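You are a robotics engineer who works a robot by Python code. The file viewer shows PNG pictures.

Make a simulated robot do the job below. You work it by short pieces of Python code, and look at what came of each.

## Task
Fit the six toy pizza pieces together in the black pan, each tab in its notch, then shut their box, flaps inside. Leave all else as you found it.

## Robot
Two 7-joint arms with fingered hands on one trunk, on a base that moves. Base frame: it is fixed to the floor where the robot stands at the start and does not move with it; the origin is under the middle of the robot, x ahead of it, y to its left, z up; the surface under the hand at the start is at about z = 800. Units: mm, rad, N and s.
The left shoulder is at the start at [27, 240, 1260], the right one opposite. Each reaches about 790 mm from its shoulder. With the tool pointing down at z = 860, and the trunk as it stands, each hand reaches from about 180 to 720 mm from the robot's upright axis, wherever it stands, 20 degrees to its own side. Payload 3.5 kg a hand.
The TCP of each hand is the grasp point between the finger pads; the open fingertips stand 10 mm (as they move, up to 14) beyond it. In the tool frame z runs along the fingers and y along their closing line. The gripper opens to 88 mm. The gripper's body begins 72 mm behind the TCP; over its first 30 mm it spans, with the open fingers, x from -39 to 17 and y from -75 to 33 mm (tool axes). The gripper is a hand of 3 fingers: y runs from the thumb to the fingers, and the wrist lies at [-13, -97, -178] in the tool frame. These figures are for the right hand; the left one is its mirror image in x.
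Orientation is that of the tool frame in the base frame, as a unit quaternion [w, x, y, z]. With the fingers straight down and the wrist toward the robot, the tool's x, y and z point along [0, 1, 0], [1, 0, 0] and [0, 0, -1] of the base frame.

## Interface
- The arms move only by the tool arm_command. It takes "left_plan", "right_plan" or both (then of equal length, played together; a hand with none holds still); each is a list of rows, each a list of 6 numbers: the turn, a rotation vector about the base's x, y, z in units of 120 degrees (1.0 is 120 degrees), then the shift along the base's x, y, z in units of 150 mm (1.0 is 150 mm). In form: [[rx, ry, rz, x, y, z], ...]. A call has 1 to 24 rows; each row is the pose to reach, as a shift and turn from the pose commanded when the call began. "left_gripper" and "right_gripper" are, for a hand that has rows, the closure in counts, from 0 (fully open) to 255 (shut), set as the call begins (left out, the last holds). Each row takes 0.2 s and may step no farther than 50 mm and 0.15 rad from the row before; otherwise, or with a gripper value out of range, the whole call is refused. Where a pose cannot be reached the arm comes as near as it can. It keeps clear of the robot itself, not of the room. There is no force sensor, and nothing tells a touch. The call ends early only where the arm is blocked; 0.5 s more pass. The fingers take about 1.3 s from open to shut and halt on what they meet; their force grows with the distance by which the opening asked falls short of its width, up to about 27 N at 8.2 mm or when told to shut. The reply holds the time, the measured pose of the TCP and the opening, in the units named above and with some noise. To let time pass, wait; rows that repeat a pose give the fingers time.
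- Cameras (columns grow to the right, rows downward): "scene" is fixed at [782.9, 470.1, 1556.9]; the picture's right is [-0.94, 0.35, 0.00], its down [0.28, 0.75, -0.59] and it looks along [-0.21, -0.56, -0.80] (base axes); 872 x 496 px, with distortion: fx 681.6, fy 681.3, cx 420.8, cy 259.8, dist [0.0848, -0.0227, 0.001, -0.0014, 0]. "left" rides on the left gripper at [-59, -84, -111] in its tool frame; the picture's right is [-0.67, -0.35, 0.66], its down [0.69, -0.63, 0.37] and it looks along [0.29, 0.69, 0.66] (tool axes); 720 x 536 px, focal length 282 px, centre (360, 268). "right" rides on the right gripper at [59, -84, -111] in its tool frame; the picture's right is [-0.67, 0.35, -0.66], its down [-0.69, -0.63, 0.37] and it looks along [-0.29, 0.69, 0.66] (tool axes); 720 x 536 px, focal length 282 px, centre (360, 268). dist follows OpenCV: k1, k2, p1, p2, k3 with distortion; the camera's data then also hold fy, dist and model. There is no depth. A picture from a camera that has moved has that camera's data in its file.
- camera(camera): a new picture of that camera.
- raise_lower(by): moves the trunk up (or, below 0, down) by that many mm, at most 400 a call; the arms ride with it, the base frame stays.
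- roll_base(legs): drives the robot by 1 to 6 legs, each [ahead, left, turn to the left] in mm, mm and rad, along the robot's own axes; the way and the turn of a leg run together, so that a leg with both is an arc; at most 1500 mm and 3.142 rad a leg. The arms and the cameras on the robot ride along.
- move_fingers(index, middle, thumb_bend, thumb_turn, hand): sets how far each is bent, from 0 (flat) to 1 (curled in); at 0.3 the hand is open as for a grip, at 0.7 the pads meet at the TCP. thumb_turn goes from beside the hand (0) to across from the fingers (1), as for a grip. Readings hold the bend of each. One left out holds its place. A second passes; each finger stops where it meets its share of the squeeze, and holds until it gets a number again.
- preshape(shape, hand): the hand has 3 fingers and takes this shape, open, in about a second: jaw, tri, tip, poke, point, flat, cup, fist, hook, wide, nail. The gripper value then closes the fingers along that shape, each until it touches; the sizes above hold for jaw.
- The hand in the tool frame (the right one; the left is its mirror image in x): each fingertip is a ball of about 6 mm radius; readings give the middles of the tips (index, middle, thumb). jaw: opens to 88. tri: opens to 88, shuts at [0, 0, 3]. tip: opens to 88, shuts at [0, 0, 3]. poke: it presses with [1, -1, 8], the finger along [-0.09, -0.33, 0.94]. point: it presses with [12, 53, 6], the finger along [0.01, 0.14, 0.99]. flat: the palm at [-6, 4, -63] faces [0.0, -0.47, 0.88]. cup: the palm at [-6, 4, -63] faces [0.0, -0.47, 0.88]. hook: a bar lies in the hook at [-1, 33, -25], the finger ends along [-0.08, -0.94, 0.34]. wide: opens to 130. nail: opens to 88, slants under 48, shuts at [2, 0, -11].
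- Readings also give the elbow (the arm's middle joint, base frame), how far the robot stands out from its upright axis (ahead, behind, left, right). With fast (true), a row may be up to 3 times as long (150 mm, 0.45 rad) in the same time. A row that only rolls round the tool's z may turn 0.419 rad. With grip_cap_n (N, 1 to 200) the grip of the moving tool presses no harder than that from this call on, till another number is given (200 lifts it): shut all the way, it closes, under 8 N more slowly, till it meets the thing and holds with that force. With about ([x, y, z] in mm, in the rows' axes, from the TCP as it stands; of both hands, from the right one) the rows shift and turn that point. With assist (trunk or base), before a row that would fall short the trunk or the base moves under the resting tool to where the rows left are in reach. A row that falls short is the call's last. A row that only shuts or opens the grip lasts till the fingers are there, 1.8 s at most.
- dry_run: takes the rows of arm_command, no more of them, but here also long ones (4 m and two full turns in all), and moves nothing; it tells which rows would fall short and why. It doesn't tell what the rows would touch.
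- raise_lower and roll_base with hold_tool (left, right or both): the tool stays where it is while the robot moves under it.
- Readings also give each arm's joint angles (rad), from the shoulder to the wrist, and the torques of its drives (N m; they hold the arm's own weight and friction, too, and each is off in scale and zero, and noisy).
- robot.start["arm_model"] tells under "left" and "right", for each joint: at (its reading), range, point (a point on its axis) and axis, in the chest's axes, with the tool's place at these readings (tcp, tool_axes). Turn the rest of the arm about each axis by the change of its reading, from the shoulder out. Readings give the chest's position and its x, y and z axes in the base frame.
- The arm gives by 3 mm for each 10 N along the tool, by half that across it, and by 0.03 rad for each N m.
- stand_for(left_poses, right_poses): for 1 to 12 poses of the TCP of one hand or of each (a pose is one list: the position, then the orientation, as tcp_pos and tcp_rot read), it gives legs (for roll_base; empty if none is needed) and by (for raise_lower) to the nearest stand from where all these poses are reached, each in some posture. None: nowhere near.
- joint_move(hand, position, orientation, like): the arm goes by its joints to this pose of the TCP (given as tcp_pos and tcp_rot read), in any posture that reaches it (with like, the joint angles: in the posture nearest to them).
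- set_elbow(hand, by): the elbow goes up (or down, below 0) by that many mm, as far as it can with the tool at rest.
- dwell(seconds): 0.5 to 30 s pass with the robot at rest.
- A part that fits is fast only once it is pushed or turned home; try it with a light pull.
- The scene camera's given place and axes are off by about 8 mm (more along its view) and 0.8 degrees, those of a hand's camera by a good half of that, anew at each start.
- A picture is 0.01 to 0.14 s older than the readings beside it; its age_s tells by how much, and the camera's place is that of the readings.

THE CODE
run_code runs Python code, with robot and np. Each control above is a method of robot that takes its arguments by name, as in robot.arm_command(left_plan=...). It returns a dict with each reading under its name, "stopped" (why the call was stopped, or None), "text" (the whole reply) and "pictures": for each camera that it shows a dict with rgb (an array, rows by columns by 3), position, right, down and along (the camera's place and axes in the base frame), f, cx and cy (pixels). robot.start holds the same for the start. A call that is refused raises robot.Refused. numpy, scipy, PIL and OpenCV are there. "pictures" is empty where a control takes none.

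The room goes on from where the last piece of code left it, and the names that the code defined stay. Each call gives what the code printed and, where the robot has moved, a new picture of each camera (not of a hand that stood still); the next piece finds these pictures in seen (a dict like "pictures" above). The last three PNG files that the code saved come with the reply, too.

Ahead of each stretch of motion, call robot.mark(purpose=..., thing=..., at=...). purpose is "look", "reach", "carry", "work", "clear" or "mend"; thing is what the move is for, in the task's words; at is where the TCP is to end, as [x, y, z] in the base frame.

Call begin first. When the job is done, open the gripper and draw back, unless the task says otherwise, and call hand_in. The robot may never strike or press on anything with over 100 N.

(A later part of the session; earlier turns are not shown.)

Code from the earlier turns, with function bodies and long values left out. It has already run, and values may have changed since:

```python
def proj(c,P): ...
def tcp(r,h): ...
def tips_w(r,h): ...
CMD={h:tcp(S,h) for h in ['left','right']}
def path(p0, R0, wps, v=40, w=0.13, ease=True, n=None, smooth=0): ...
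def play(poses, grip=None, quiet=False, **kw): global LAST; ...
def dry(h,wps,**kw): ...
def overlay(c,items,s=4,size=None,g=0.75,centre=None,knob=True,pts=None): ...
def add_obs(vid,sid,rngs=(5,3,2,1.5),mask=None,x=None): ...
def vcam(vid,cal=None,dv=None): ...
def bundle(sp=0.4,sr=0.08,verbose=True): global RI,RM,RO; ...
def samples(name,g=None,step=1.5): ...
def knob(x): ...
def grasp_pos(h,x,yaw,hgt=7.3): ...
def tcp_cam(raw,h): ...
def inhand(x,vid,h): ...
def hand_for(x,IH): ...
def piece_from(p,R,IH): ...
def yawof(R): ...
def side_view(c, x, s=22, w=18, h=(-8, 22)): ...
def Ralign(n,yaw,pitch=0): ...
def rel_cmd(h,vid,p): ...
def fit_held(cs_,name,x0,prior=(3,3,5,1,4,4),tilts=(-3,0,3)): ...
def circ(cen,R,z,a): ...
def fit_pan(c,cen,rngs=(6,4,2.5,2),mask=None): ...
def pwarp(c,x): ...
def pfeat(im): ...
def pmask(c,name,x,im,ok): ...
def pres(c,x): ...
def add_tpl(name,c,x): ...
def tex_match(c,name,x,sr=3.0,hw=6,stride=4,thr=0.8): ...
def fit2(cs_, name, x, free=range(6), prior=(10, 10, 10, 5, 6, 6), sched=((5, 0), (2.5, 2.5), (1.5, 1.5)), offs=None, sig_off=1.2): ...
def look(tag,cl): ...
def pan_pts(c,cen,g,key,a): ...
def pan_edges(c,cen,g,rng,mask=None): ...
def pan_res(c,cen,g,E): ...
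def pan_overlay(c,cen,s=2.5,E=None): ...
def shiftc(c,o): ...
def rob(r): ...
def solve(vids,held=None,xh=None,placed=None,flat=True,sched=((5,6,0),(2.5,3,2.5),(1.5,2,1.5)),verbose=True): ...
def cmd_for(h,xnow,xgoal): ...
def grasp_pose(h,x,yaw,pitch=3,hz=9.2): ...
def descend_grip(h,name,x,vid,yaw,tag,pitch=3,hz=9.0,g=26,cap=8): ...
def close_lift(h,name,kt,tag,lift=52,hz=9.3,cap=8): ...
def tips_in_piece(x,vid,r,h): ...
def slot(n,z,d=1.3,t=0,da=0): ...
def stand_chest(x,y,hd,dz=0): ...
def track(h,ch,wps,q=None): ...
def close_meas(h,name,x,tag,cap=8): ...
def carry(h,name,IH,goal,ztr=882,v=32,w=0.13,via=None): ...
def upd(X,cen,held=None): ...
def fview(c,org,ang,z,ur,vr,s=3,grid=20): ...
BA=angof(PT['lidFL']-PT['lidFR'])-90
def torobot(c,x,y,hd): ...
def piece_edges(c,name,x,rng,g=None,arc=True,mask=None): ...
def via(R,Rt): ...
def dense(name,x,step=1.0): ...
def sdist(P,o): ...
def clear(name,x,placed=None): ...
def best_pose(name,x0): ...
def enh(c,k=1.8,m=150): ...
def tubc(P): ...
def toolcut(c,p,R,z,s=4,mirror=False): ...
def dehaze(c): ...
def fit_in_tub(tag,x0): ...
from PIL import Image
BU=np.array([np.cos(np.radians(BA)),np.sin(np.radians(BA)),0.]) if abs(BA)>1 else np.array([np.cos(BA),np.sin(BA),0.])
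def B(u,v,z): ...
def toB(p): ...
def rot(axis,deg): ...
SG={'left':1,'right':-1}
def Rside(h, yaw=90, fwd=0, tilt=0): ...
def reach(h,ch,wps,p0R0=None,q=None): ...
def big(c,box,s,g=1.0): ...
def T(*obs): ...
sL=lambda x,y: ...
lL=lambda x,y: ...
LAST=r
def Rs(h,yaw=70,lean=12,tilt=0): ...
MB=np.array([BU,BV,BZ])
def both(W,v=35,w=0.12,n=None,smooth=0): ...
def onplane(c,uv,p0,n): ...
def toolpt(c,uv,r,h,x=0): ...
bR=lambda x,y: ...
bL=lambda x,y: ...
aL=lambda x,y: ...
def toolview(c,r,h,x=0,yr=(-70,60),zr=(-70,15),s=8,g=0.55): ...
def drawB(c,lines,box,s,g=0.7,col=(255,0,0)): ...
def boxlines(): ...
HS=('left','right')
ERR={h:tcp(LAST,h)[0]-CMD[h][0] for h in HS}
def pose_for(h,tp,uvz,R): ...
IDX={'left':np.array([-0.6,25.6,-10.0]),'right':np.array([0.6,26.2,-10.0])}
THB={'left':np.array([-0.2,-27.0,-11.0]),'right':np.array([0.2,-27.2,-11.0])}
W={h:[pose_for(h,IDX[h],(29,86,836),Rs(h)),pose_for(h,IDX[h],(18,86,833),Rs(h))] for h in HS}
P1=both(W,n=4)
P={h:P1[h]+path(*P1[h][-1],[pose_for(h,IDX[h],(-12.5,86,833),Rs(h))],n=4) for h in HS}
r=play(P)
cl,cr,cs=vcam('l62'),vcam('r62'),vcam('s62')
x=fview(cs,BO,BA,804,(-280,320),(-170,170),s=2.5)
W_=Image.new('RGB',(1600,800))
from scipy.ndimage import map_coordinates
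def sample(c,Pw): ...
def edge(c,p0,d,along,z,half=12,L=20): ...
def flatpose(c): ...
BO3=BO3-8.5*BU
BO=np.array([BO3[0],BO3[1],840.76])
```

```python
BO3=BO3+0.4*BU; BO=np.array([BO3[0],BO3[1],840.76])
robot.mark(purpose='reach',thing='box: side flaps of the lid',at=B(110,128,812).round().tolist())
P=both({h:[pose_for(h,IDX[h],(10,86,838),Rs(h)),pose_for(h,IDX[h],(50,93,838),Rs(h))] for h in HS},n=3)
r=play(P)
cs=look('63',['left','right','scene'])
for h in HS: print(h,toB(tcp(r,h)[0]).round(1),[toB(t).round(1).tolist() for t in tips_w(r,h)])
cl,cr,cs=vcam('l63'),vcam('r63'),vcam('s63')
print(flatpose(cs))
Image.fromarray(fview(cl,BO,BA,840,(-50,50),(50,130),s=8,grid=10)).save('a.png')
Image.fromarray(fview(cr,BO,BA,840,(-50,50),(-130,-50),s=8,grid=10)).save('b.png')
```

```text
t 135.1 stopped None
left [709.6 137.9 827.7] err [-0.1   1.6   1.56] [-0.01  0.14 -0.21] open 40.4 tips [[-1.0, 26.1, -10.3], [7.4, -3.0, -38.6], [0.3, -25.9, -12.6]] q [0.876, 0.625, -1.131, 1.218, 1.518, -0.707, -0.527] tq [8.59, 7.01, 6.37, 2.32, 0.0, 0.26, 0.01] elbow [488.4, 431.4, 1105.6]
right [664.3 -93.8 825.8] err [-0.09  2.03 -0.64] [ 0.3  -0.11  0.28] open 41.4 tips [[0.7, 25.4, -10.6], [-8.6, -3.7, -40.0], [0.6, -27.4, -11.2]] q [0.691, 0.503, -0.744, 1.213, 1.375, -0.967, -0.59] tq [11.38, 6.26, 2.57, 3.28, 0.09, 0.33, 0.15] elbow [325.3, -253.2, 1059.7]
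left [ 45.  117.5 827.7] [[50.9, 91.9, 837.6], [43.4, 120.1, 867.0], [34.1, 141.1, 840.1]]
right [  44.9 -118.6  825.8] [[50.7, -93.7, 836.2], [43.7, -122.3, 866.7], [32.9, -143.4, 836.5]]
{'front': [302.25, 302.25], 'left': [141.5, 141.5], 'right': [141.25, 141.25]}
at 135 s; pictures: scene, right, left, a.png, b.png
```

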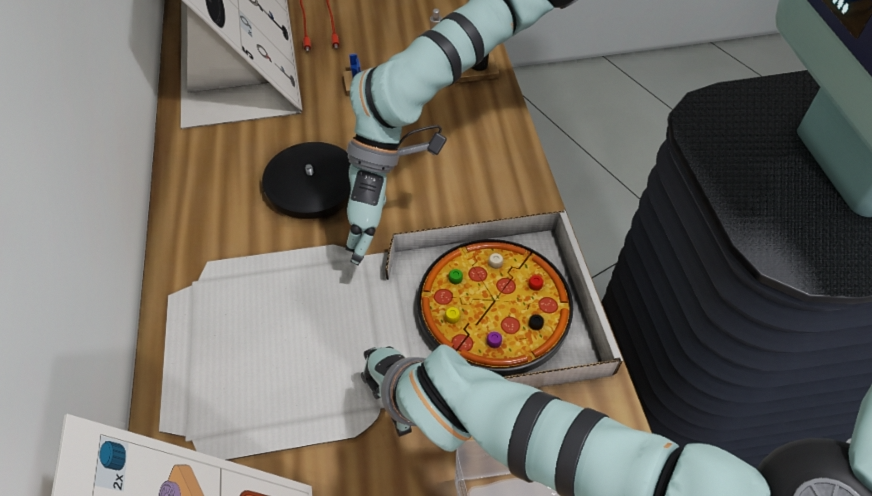

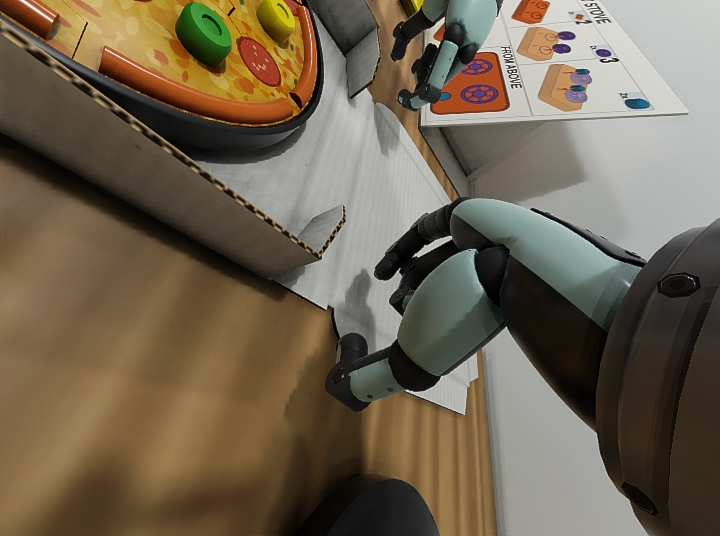

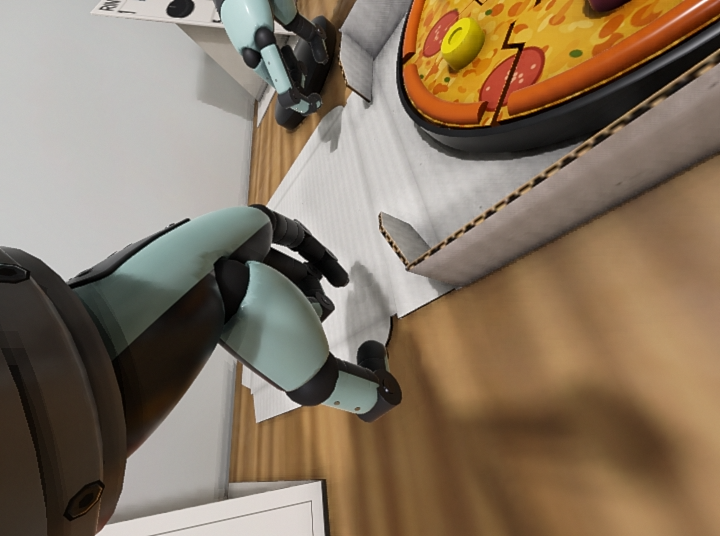

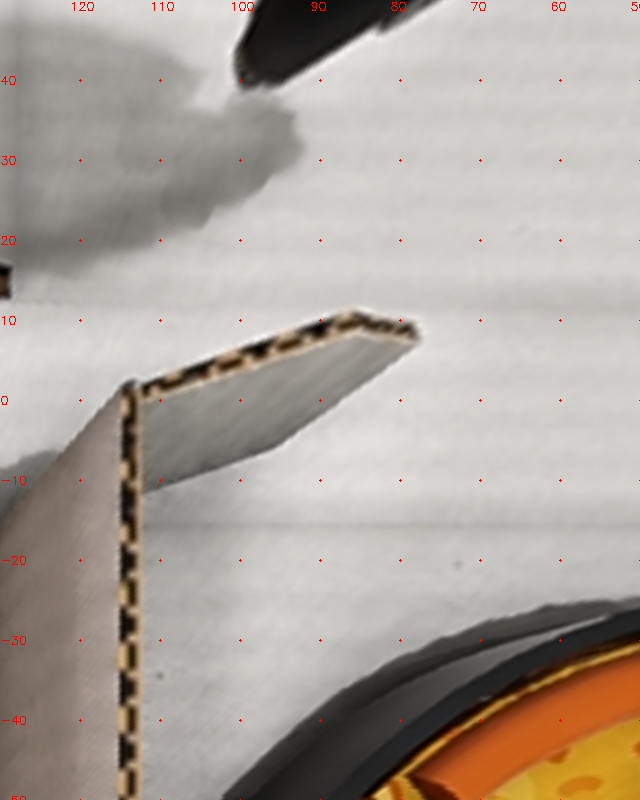

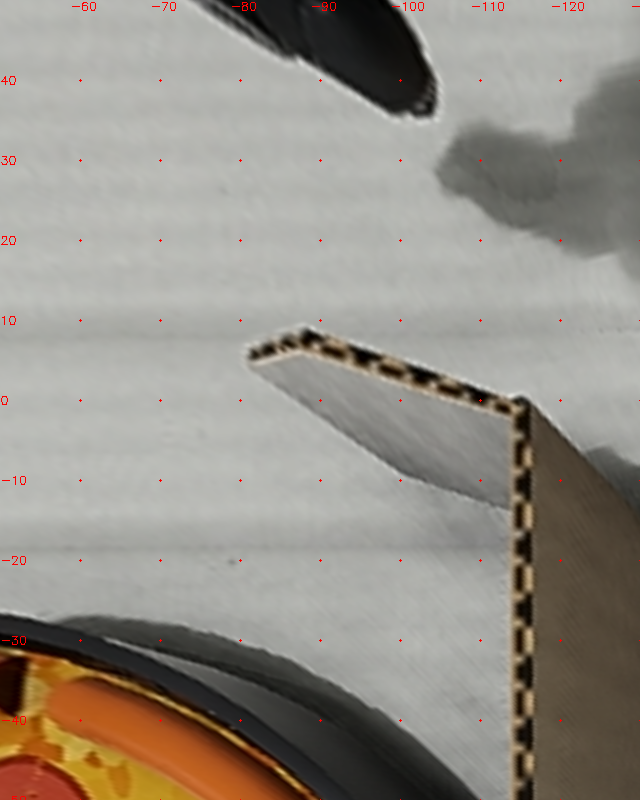

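```python
import io,contextlib
def dryq(h,wps,**kw):
    f=io.StringIO()
    with contextlib.redirect_stdout(f): x=dry(h,wps,**kw)
    s=(x if isinstance(x,str) else '')+f.getvalue()
    return s.strip().split('\n')[0][:230]
for yaw,lean in ((70,12),(70,20),(60,15)):
    for u in (115,135,155,175):
        h='left'; R=Rs(h,yaw,lean,-4)
        print(yaw,lean,u,dryq(h,[pose_for(h,THB[h],(u-10,152,830),R),pose_for(h,THB[h],(u,152,808),R),pose_for(h,THB[h],(u,120,815),Rs(h,yaw,lean,8))]))
```

```text
70 12 115 left hand would fall short: row 2, 3 (row 2: the arm is stretched; short by 16.0 mm and 0.0 rad; the last pose is in reach with the trunk moved by -100.0 mm; with assist the robot looks for a place from which the rows are in reach
70 12 135 left hand would fall short: row 1, 2, 3 (row 1: the arm is stretched; short by 12.0 mm and 0.017 rad; the last pose is in reach with the trunk moved by -100.0 mm; with assist the robot looks for a place from which the rows are in 
70 12 155 left hand would fall short: row 1, 2, 3 (row 1: the arm is stretched; short by 31.0 mm and 0.017 rad; the last pose is in reach with the trunk moved by -150.0 mm; with assist the robot looks for a place from which the rows are in 
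70 12 175 left hand would fall short: row 1, 2, 3 (row 1: the arm is stretched; short by 52.0 mm and 0.017 rad; the last pose is in reach with the trunk moved by -200.0 mm; with assist the robot looks for a place from which the rows are in 
70 20 115 every row is in reach
70 20 135 left hand would fall short: row 2, 3 (row 2: the arm is stretched; short by 17.0 mm and 0.0 rad; the last pose is in reach with the trunk moved by -100.0 mm; with assist the robot looks for a place from which the rows are in reach
70 20 155 left hand would fall short: row 1, 2, 3 (row 1: the arm is stretched; short by 16.0 mm and 0.017 rad; the last pose is in reach with the trunk moved by -150.0 mm; with assist the robot looks for a place from which the rows are in 
70 20 175 left hand would fall short: row 1, 2, 3 (row 1: the arm is stretched; short by 38.0 mm and 0.052 rad; the last pose is in reach with the trunk moved by -150.0 mm; with assist the robot looks for a place from which the rows are in 
60 15 115 every row is in reach
60 15 135 left hand would fall short: row 2, 3 (row 2: the arm is stretched; short by 24.0 mm and 0.0 rad; the last pose is in reach with the trunk moved by -100.0 mm; with assist the robot looks for a place from which the rows are in reach
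60 15 155 left hand would fall short: row 1, 2, 3 (row 1: the arm is stretched; short by 22.0 mm and 0.035 rad; the last pose is in reach with the trunk moved by -100.0 mm; with assist the robot looks for a place from which the rows are in 
60 15 175 left hand would fall short: row 1, 2, 3 (row 1: the arm is stretched; short by 43.0 mm and 0.07 rad; the last pose is in reach with the trunk moved by -150.0 mm; with assist the robot looks for a place from which the rows are in r
at 135 s; pictures: scene
```

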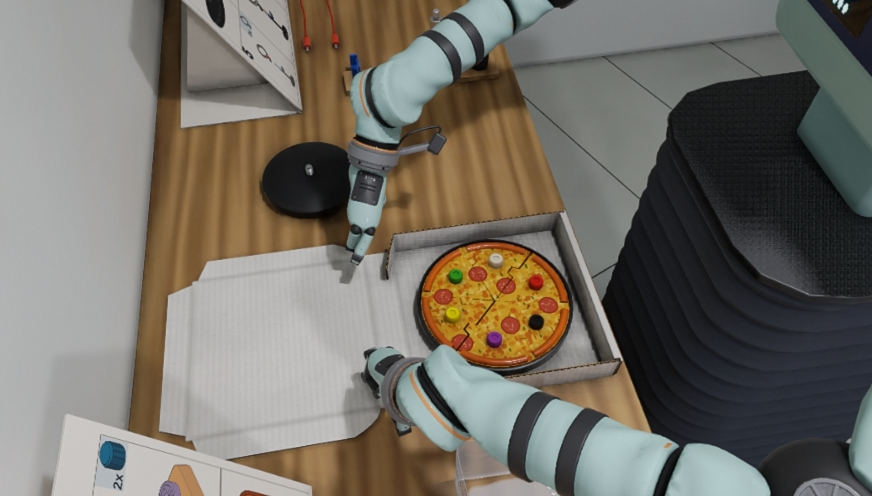

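```python
ERR={h:tcp(LAST,h)[0]-CMD[h][0] for h in HS}
robot.mark(purpose='reach',thing='box: side flaps of the lid',at=B(146,128,800).round().tolist())
P=both({h:[pose_for(h,THB[h],(98,153,834),Rs(h,70,12,-4))] for h in HS},n=3)
r=play(P)
r=robot.raise_lower(by=-120,hold_tool='both'); LAST=r
print(r['text'])
for h in HS: print(h,toB(tcp(r,h)[0]).round(1),[toB(t).round(1).tolist() for t in tips_w(r,h)],'elbow',toB(r[h+'_elbow']).round())
```

```text
t 136.8 stopped None
left [775.7 134.6 820.7] err [ 0.3  -0.98  0.79] [ 0.05 -0.05 -0.16] open 40.4 tips [[-1.0, 26.1, -10.3], [7.4, -3.0, -38.6], [0.3, -25.9, -12.6]] q [1.005, 0.391, -1.035, 0.681, 1.754, -0.834, -0.876] tq [10.18, 6.01, 5.01, 2.0, 0.21, 0.06, 0.03] elbow [502.6, 348.0, 1116.5]
right [ 725.6 -117.   821.1] err [-0.4   1.69 -1.  ] [0.18 0.12 0.16] open 41.4 tips [[0.7, 25.4, -10.6], [-8.6, -3.7, -40.0], [0.6, -27.4, -11.2]] q [0.918, 0.33, -0.702, 0.684, 1.506, -0.976, -0.876] tq [13.34, 6.3, 1.68, 3.2, 0.15, 0.2, 0.13] elbow [383.4, -198.5, 1095.3]
t: 139.3
left_tcp_pos: [774.5, 135.8, 822.3]
left_tcp_rot: [-0.043, 0.991, 0.08, 0.102]
left_opening: 40.4
left_shape: nail
left_bend: [0.6, 0.93, 0.39, 1.0]
left_fingertips: [[-1.0, 26.1, -10.3], [7.4, -3.0, -38.6], [0.3, -25.9, -12.6]]
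left_joint angles: [1.206, 0.798, -1.121, 1.374, 1.651, -0.974, -0.276]
left_joint torques: [9.28, 7.39, 7.81, 1.39, 0.03, 0.24, -0.03]
left_elbow: [553.1, 439.0, 1053.2]
right_tcp_pos: [724.1, -116.2, 822.9]
right_tcp_rot: [0.091, 0.268, 0.957, -0.06]
right_opening: 41.4
right_shape: nail
right_bend: [0.59, 0.93, 0.38, 1.0]
right_fingertips: [[0.7, 25.4, -10.6], [-8.6, -3.7, -40.0], [0.6, -27.4, -11.2]]
right_joint angles: [0.984, 0.648, -0.688, 1.372, 1.503, -1.293, -0.283]
right_joint torques: [12.33, 6.59, 3.28, 2.48, 0.11, 0.31, 0.07]
right_elbow: [389.8, -285.3, 989.4]
trunk travel left (down, up): [-214.0, 241.0]
robot x, y, heading: [157.8, 127.1, -0.19]
stands out: [629.0, 263.0, 447.0, 439.0]
chest position: [178.4, 123.4, 1136.5]
chest axes: [[0.9696, -0.1875, -0.1574], [0.1899, 0.9818, 0.0], [0.1545, -0.0299, 0.9875]]
left [109.1 127.9 822.3] [[115.6, 101.8, 830.3], [108.2, 127.9, 861.7], [98.1, 150.4, 836.4]] elbow [-166.  383. 1053.]
right [ 107.9 -129.1  822.9] [[114.3, -103.7, 831.4], [107.6, -130.1, 864.0], [95.7, -153.0, 835.5]] elbow [-188. -359.  989.]
at 139 s; pictures: scene, right, left
```

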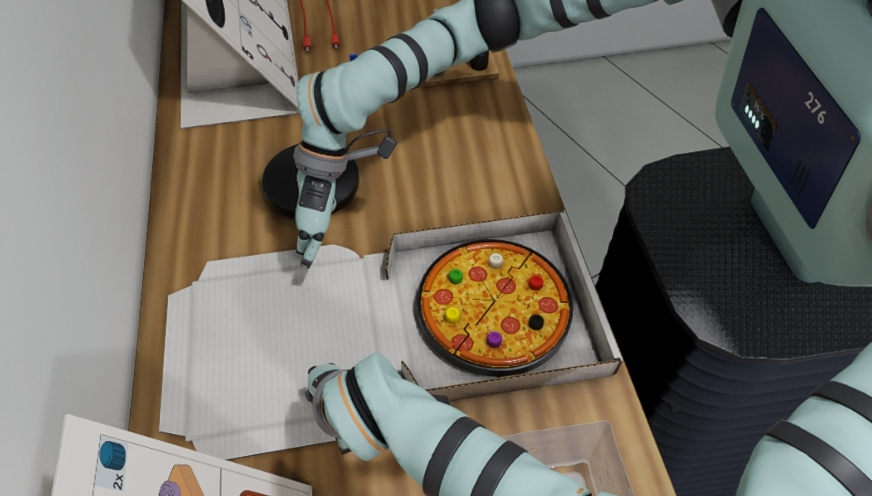

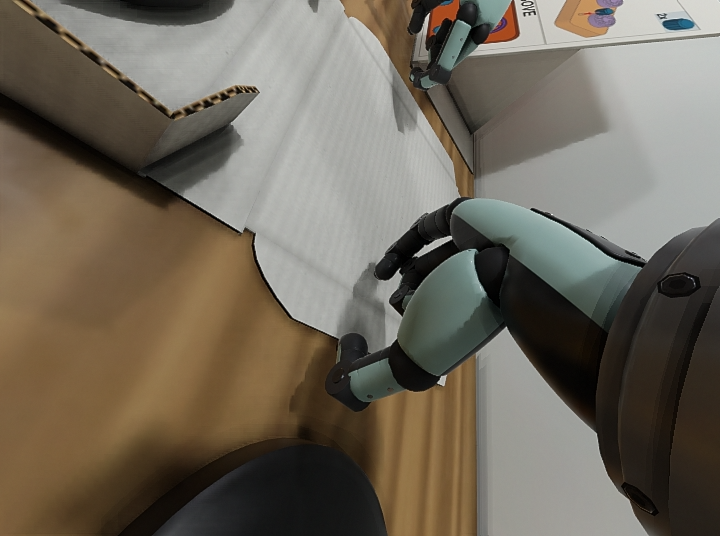

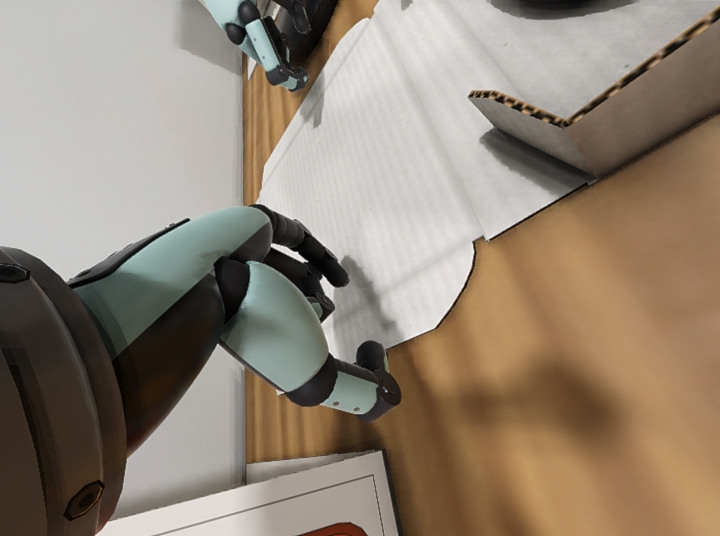

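```python
for h in HS: CMD[h]=tcp(LAST,h)
ERR={h:np.zeros(3) for h in HS}
UG=142
W={h:[pose_for(h,THB[h],(130,153,826),Rs(h,70,12,4)),pose_for(h,THB[h],(UG,153,814),Rs(h,70,12,8))] for h in HS}
for h in HS: print(dryq(h,W[h]+[pose_for(h,THB[h],(UG,153,806),Rs(h,70,12,8)),pose_for(h,THB[h],(UG,116,820),Rs(h,70,12,-8))]))
```

```text
every row is in reach
every row is in reach
at 139 s; pictures: scene
```

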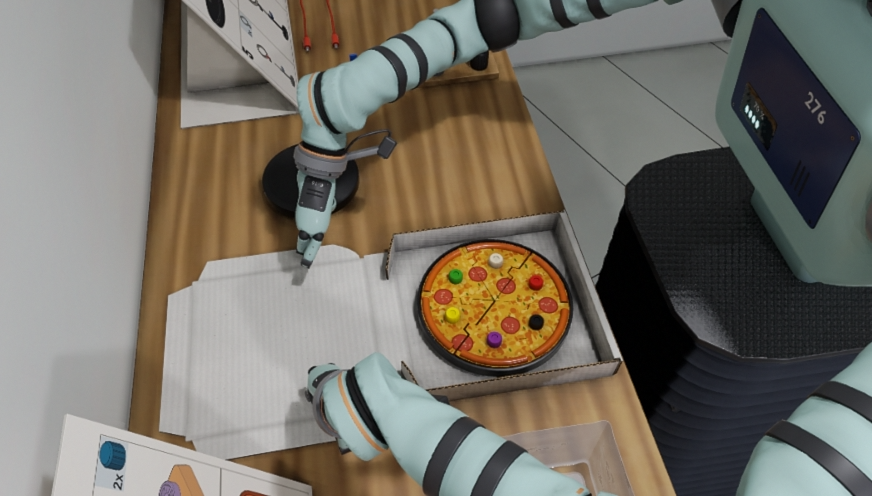

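```python
def rep(r):
    for h in HS:
        p,R=tcp(r,h)
        print(h,'thumb',toB(p+R@THB[h]).round(1),'index',toB(p+R@IDX[h]).round(1),'err',(MB@(p-CMD[h][0])).round(1),'elbow',toB(r[h+'_elbow']).round())
r=play(both(W,n=5),grip_cap_n=200); rep(r)
cs=look('64',['left','right','scene']); cl,cr,cs=vcam('l64'),vcam('r64'),vcam('s64')
def closeups(cl,cr,name='a.png',g=0.55):
    W_=Image.new('RGB',(1600,1000))
    W_.paste(big(cl,(290,230,450,430),5,g),(0,0)); W_.paste(big(cr,(270,230,430,430),5,g),(800,0)); W_.save(name)
def farups(cl,cr,name='b.png',g=0.55):
    W_=Image.new('RGB',(1600,800))
    for i,(c,h) in enumerate(((cl,'right'),(cr,'left'))):
        uv=np.asarray(proj(c,tcp(LAST,h)[0])).ravel().round().astype(int)
        W_.paste(big(c,(uv[0]-50,uv[1]-60,uv[0]+50,uv[1]+40),8,g),(800*i,0))
    W_.save(name)
closeups(cl,cr); farups(cl,cr)
```

```text
t 140.7 stopped None
left [816.8 127.8 806.2] err [-0.84  1.3  -0.86] [ 0.21  0.4  -0.04] open 40.4 tips [[-1.0, 26.1, -10.3], [7.4, -3.0, -38.6], [0.3, -25.9, -12.6]] q [1.117, 0.672, -0.937, 1.073, 1.888, -0.892, -0.771] tq [9.46, 8.88, 6.31, 2.31, 0.12, 0.26, 0.03] elbow [546.3, 412.6, 1020.7]
right [ 770.3 -122.6  805.1] err [ 1.15  0.06 -1.99] [-0.2   0.17  0.13] open 41.4 tips [[0.7, 25.4, -10.6], [-8.6, -3.7, -40.0], [0.6, -27.4, -11.2]] q [0.986, 0.534, -0.557, 1.056, 1.658, -1.133, -0.738] tq [13.74, 6.71, 2.46, 3.43, 0.16, 0.36, 0.16] elbow [402.0, -257.7, 978.7]
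left thumb [141.  154.1 813.3] index [157.3 104.4 819.2] err [-1.1  1.1 -0.9] elbow [-168.  356. 1021.]
right thumb [ 143.2 -152.7  812.1] index [ 159.6 -102.2  818.1] err [ 1.1  0.3 -2. ] elbow [-181. -330.  979.]
at 141 s; pictures: scene, right, left, a.png, b.png
```

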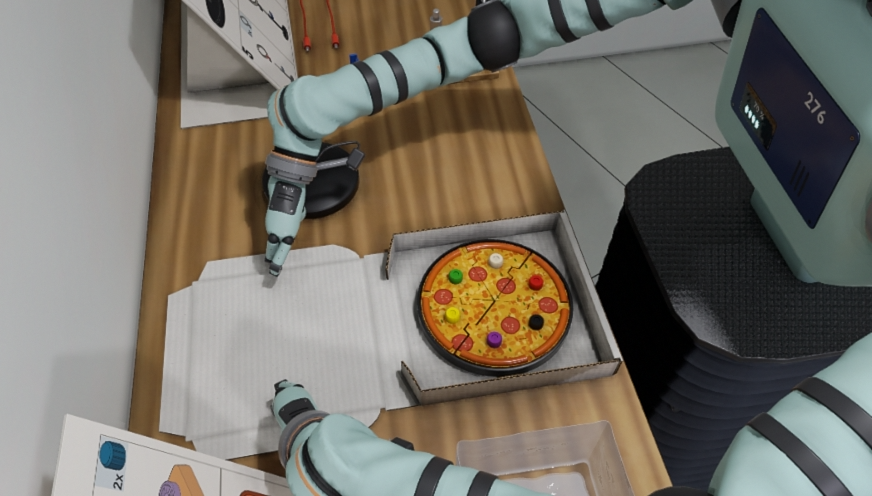

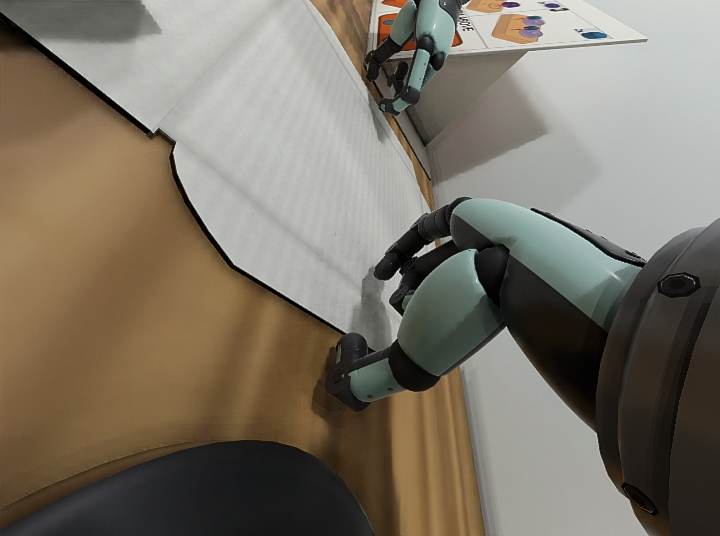

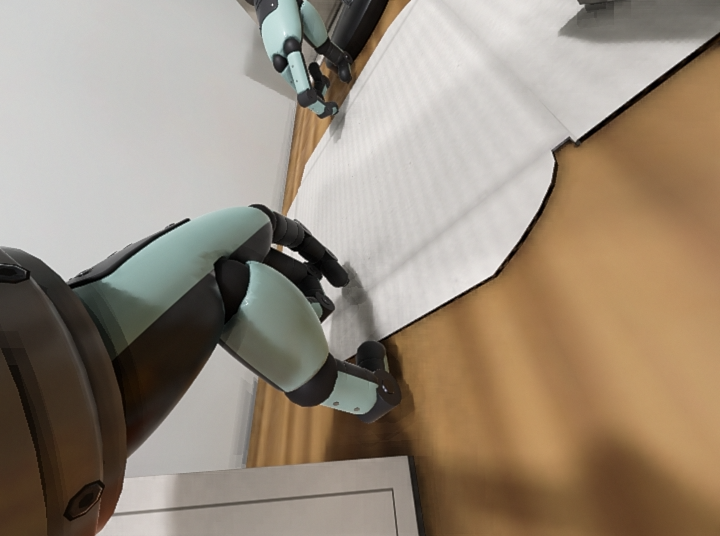

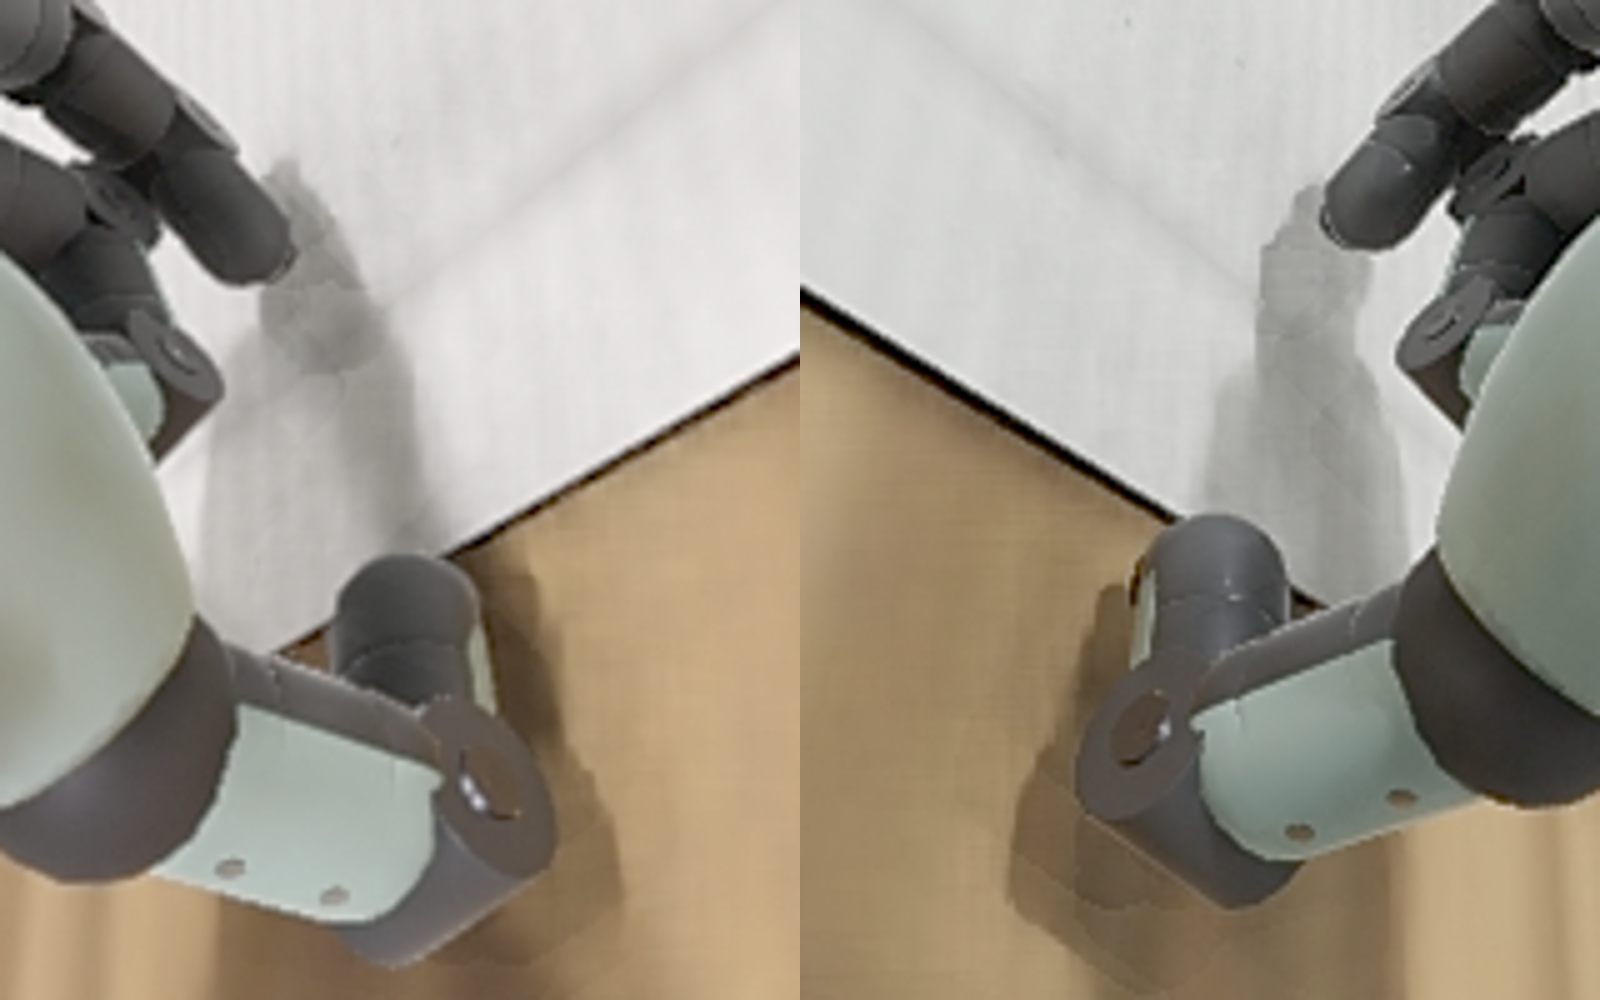

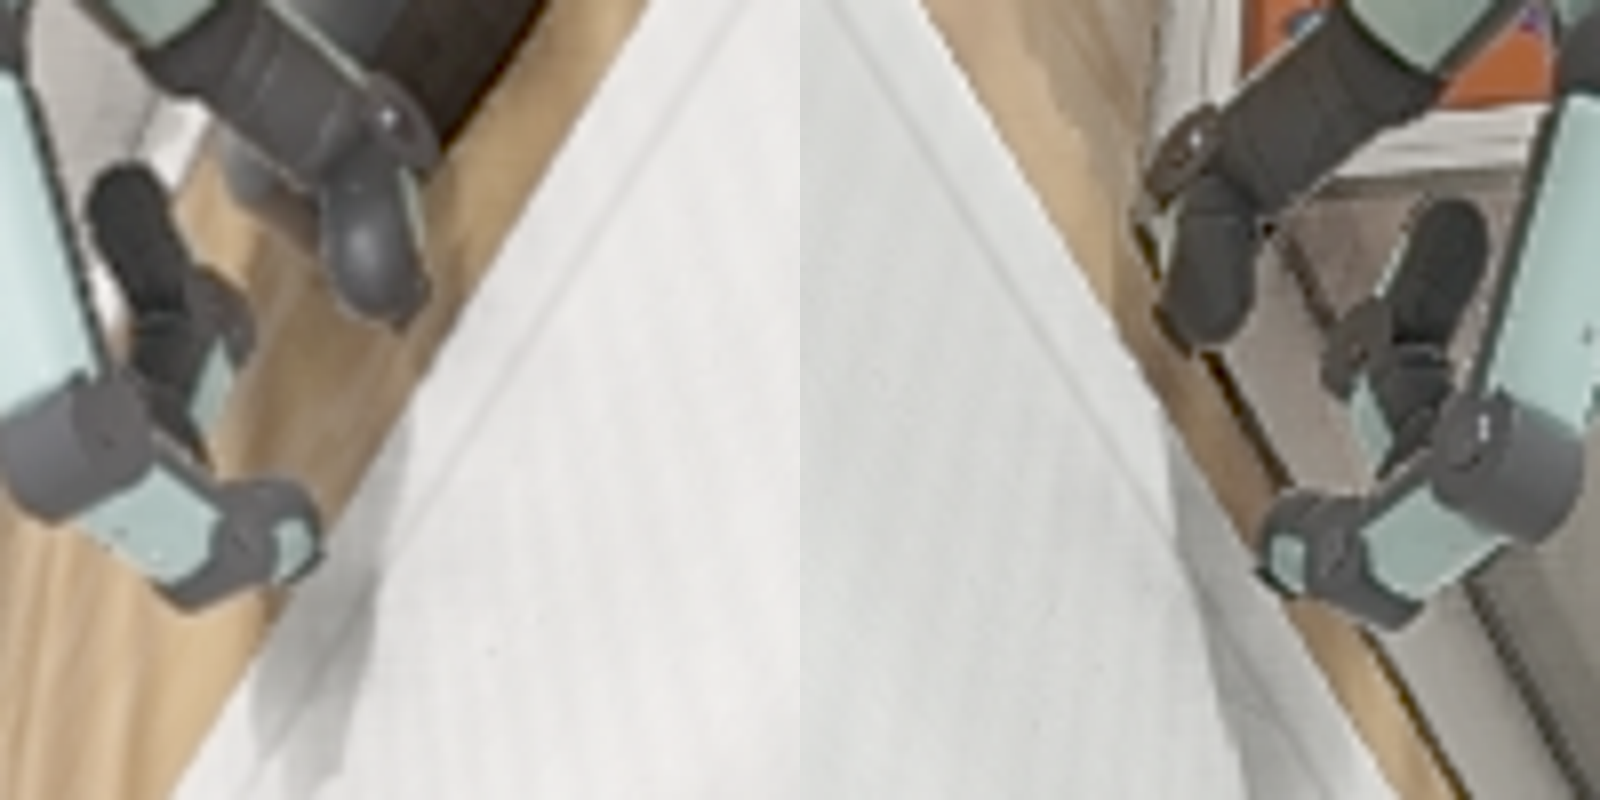

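```python
ERR={h:tcp(LAST,h)[0]-CMD[h][0] for h in HS}
robot.mark(purpose='work',thing='box: lift and fold the side flaps',at=B(150,100,800).round().tolist())
r=play(both({h:[pose_for(h,THB[h],(UG,152,806.3),Rs(h,70,12,8))] for h in HS},n=2)); rep(r)
cs=look('65',['left','right','scene']); cl,cr,cs=vcam('l65'),vcam('r65'),vcam('s65')
closeups(cl,cr); farups(cl,cr)
```

```text
t 141.4 stopped None
left [817.8 125.2 798.3] err [-0.49  0.97 -1.92] [0.2  0.3  0.08] open 40.4 tips [[-1.0, 26.1, -10.3], [7.4, -3.0, -38.6], [0.3, -25.9, -12.6]] q [1.112, 0.653, -0.935, 1.047, 1.885, -0.885, -0.792] tq [9.59, 8.99, 6.43, 2.06, 0.12, 0.22, 0.05] elbow [546.4, 411.5, 1013.9]
right [ 769.9 -121.9  800.2] err [ 1.71 -0.17 -1.18] [-0.22  0.06  0.01] open 41.4 tips [[0.7, 25.4, -10.6], [-8.6, -3.7, -40.0], [0.6, -27.4, -11.2]] q [0.979, 0.527, -0.559, 1.054, 1.649, -1.122, -0.747] tq [13.34, 6.82, 2.55, 3.16, 0.2, 0.3, 0.14] elbow [401.3, -257.4, 977.1]
left thumb [142.4 151.7 805.4] index [158.8 102.1 811.3] err [-0.7  0.9 -1.9] elbow [-167.  355. 1014.]
right thumb [ 142.6 -152.1  807.2] index [ 159.1 -101.6  813.2] err [ 1.7  0.2 -1.2] elbow [-182. -329.  977.]
at 141 s; pictures: scene, right, left, a.png, b.png
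```

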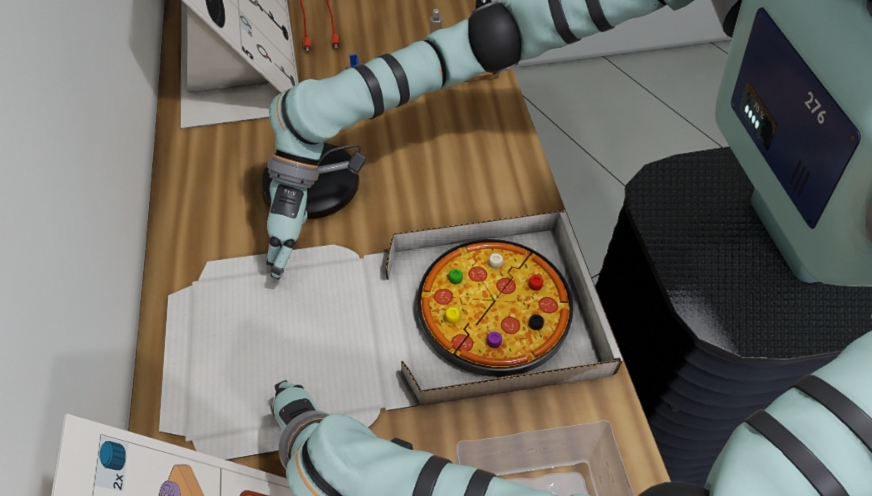

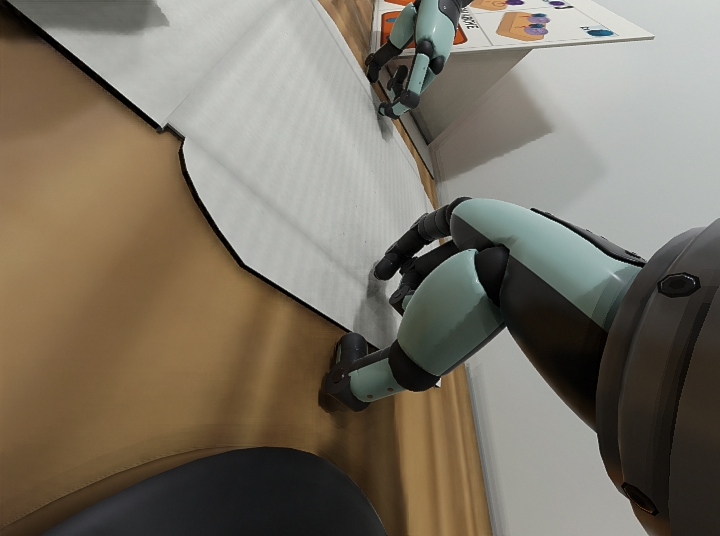

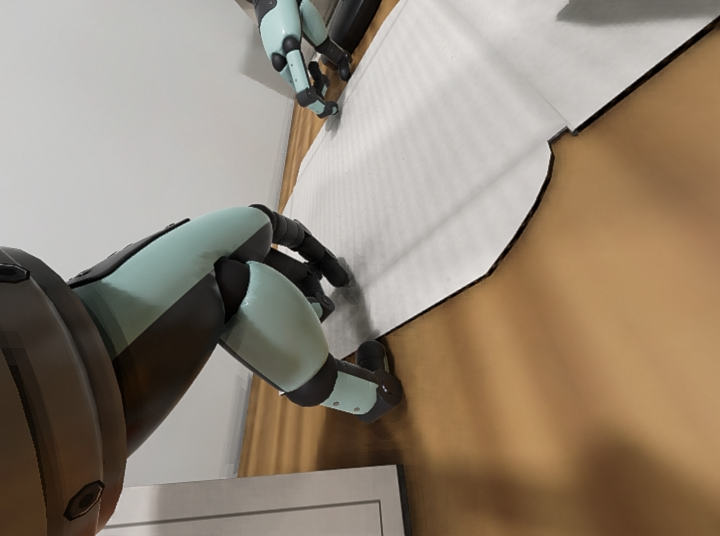

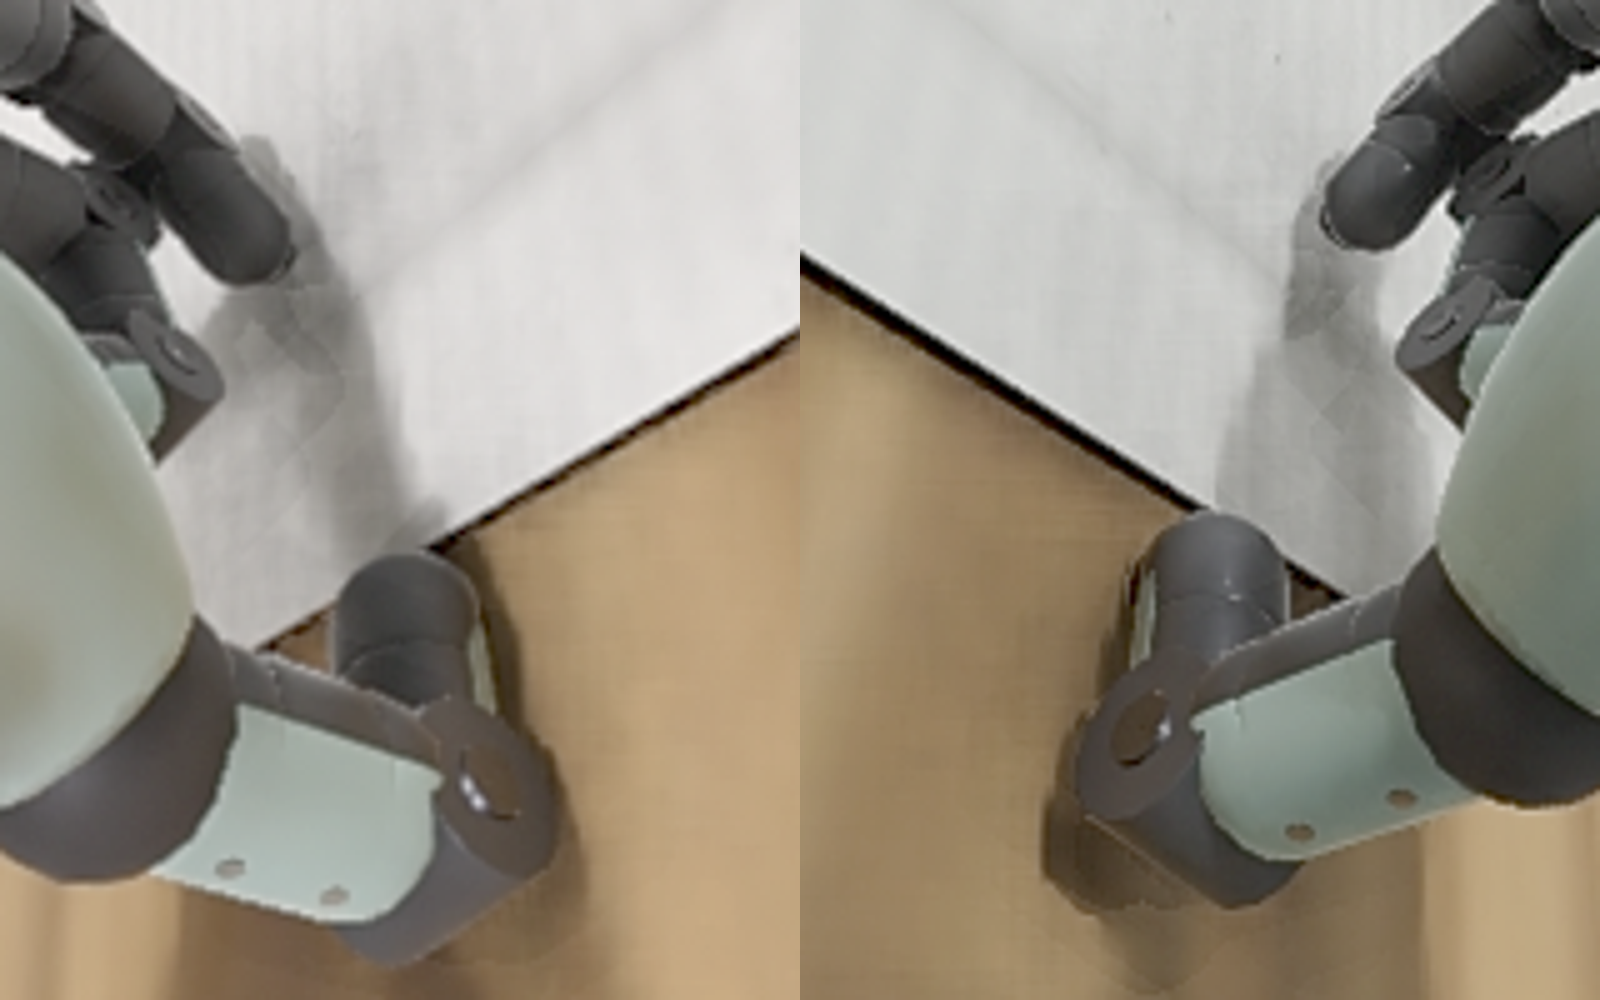

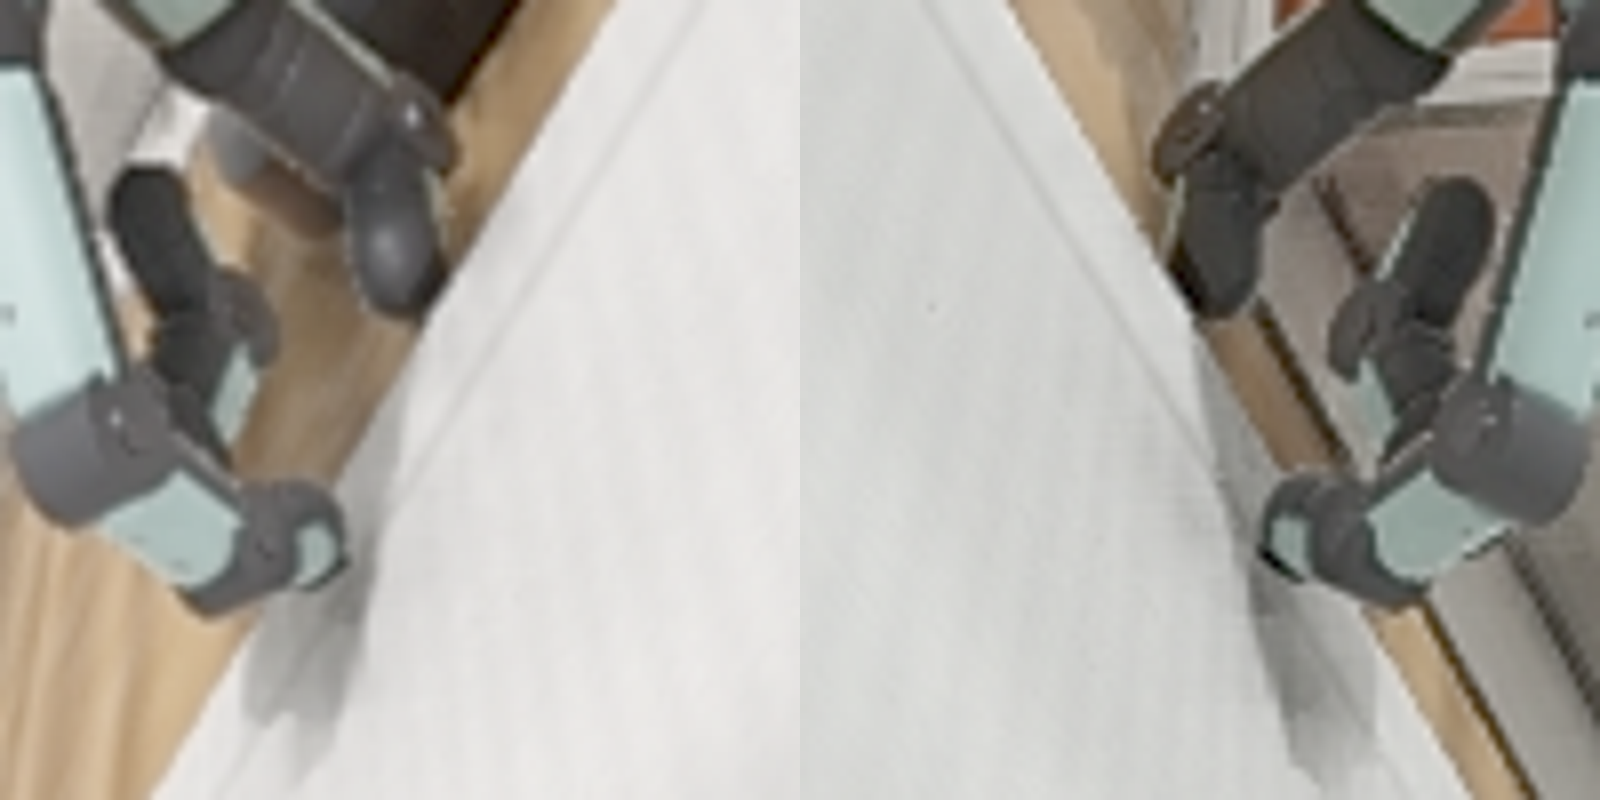

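```python
ZT=804.3
P={h:[pose_for(h,THB[h],(UG,w,z),Rs(h,70,12,8)) for w,z in ((151.5,ZT),(149,ZT),(146,ZT),(143,ZT),(140,ZT))] for h in HS}
r=play(P); rep(r)
cs=look('66',['left','right','scene']); cl,cr,cs=vcam('l66'),vcam('r66'),vcam('s66')
closeups(cl,cr); farups(cl,cr)
```

```text
t 142.9 stopped None
left [815.1 117.5 800.8] err [-0.89  5.05  2.58] [0.68 0.21 0.02] open 40.3 tips [[-1.0, 26.1, -10.3], [7.4, -3.0, -38.6], [1.4, -30.4, -11.1]] q [1.126, 0.632, -0.944, 1.033, 1.868, -0.883, -0.773] tq [8.93, -4.26, 4.49, 3.99, 1.77, 0.68, 0.25] elbow [546.3, 399.8, 1015.5]
right [ 769.6 -113.9  799.9] err [-0.89 -3.95  0.52] [-0.58  0.04 -0.03] open 41.0 tips [[0.7, 25.4, -10.6], [-8.6, -3.7, -40.0], [-1.2, -28.8, -11.0]] q [0.99, 0.51, -0.567, 1.04, 1.632, -1.117, -0.737] tq [13.31, -1.68, 0.7, 4.72, 1.13, 0.88, 0.4] elbow [407.1, -254.4, 974.3]
left thumb [141.3 143.6 808.1] index [157.6  93.9 813.6] err [-1.8  4.8  2.6] elbow [-165.  343. 1016.]
right thumb [ 140.7 -144.2  807.1] index [157.3 -93.8 812.8] err [-0.1 -4.   0.5] elbow [-177. -325.  974.]
at 143 s; pictures: scene, right, left, a.png, b.png
```

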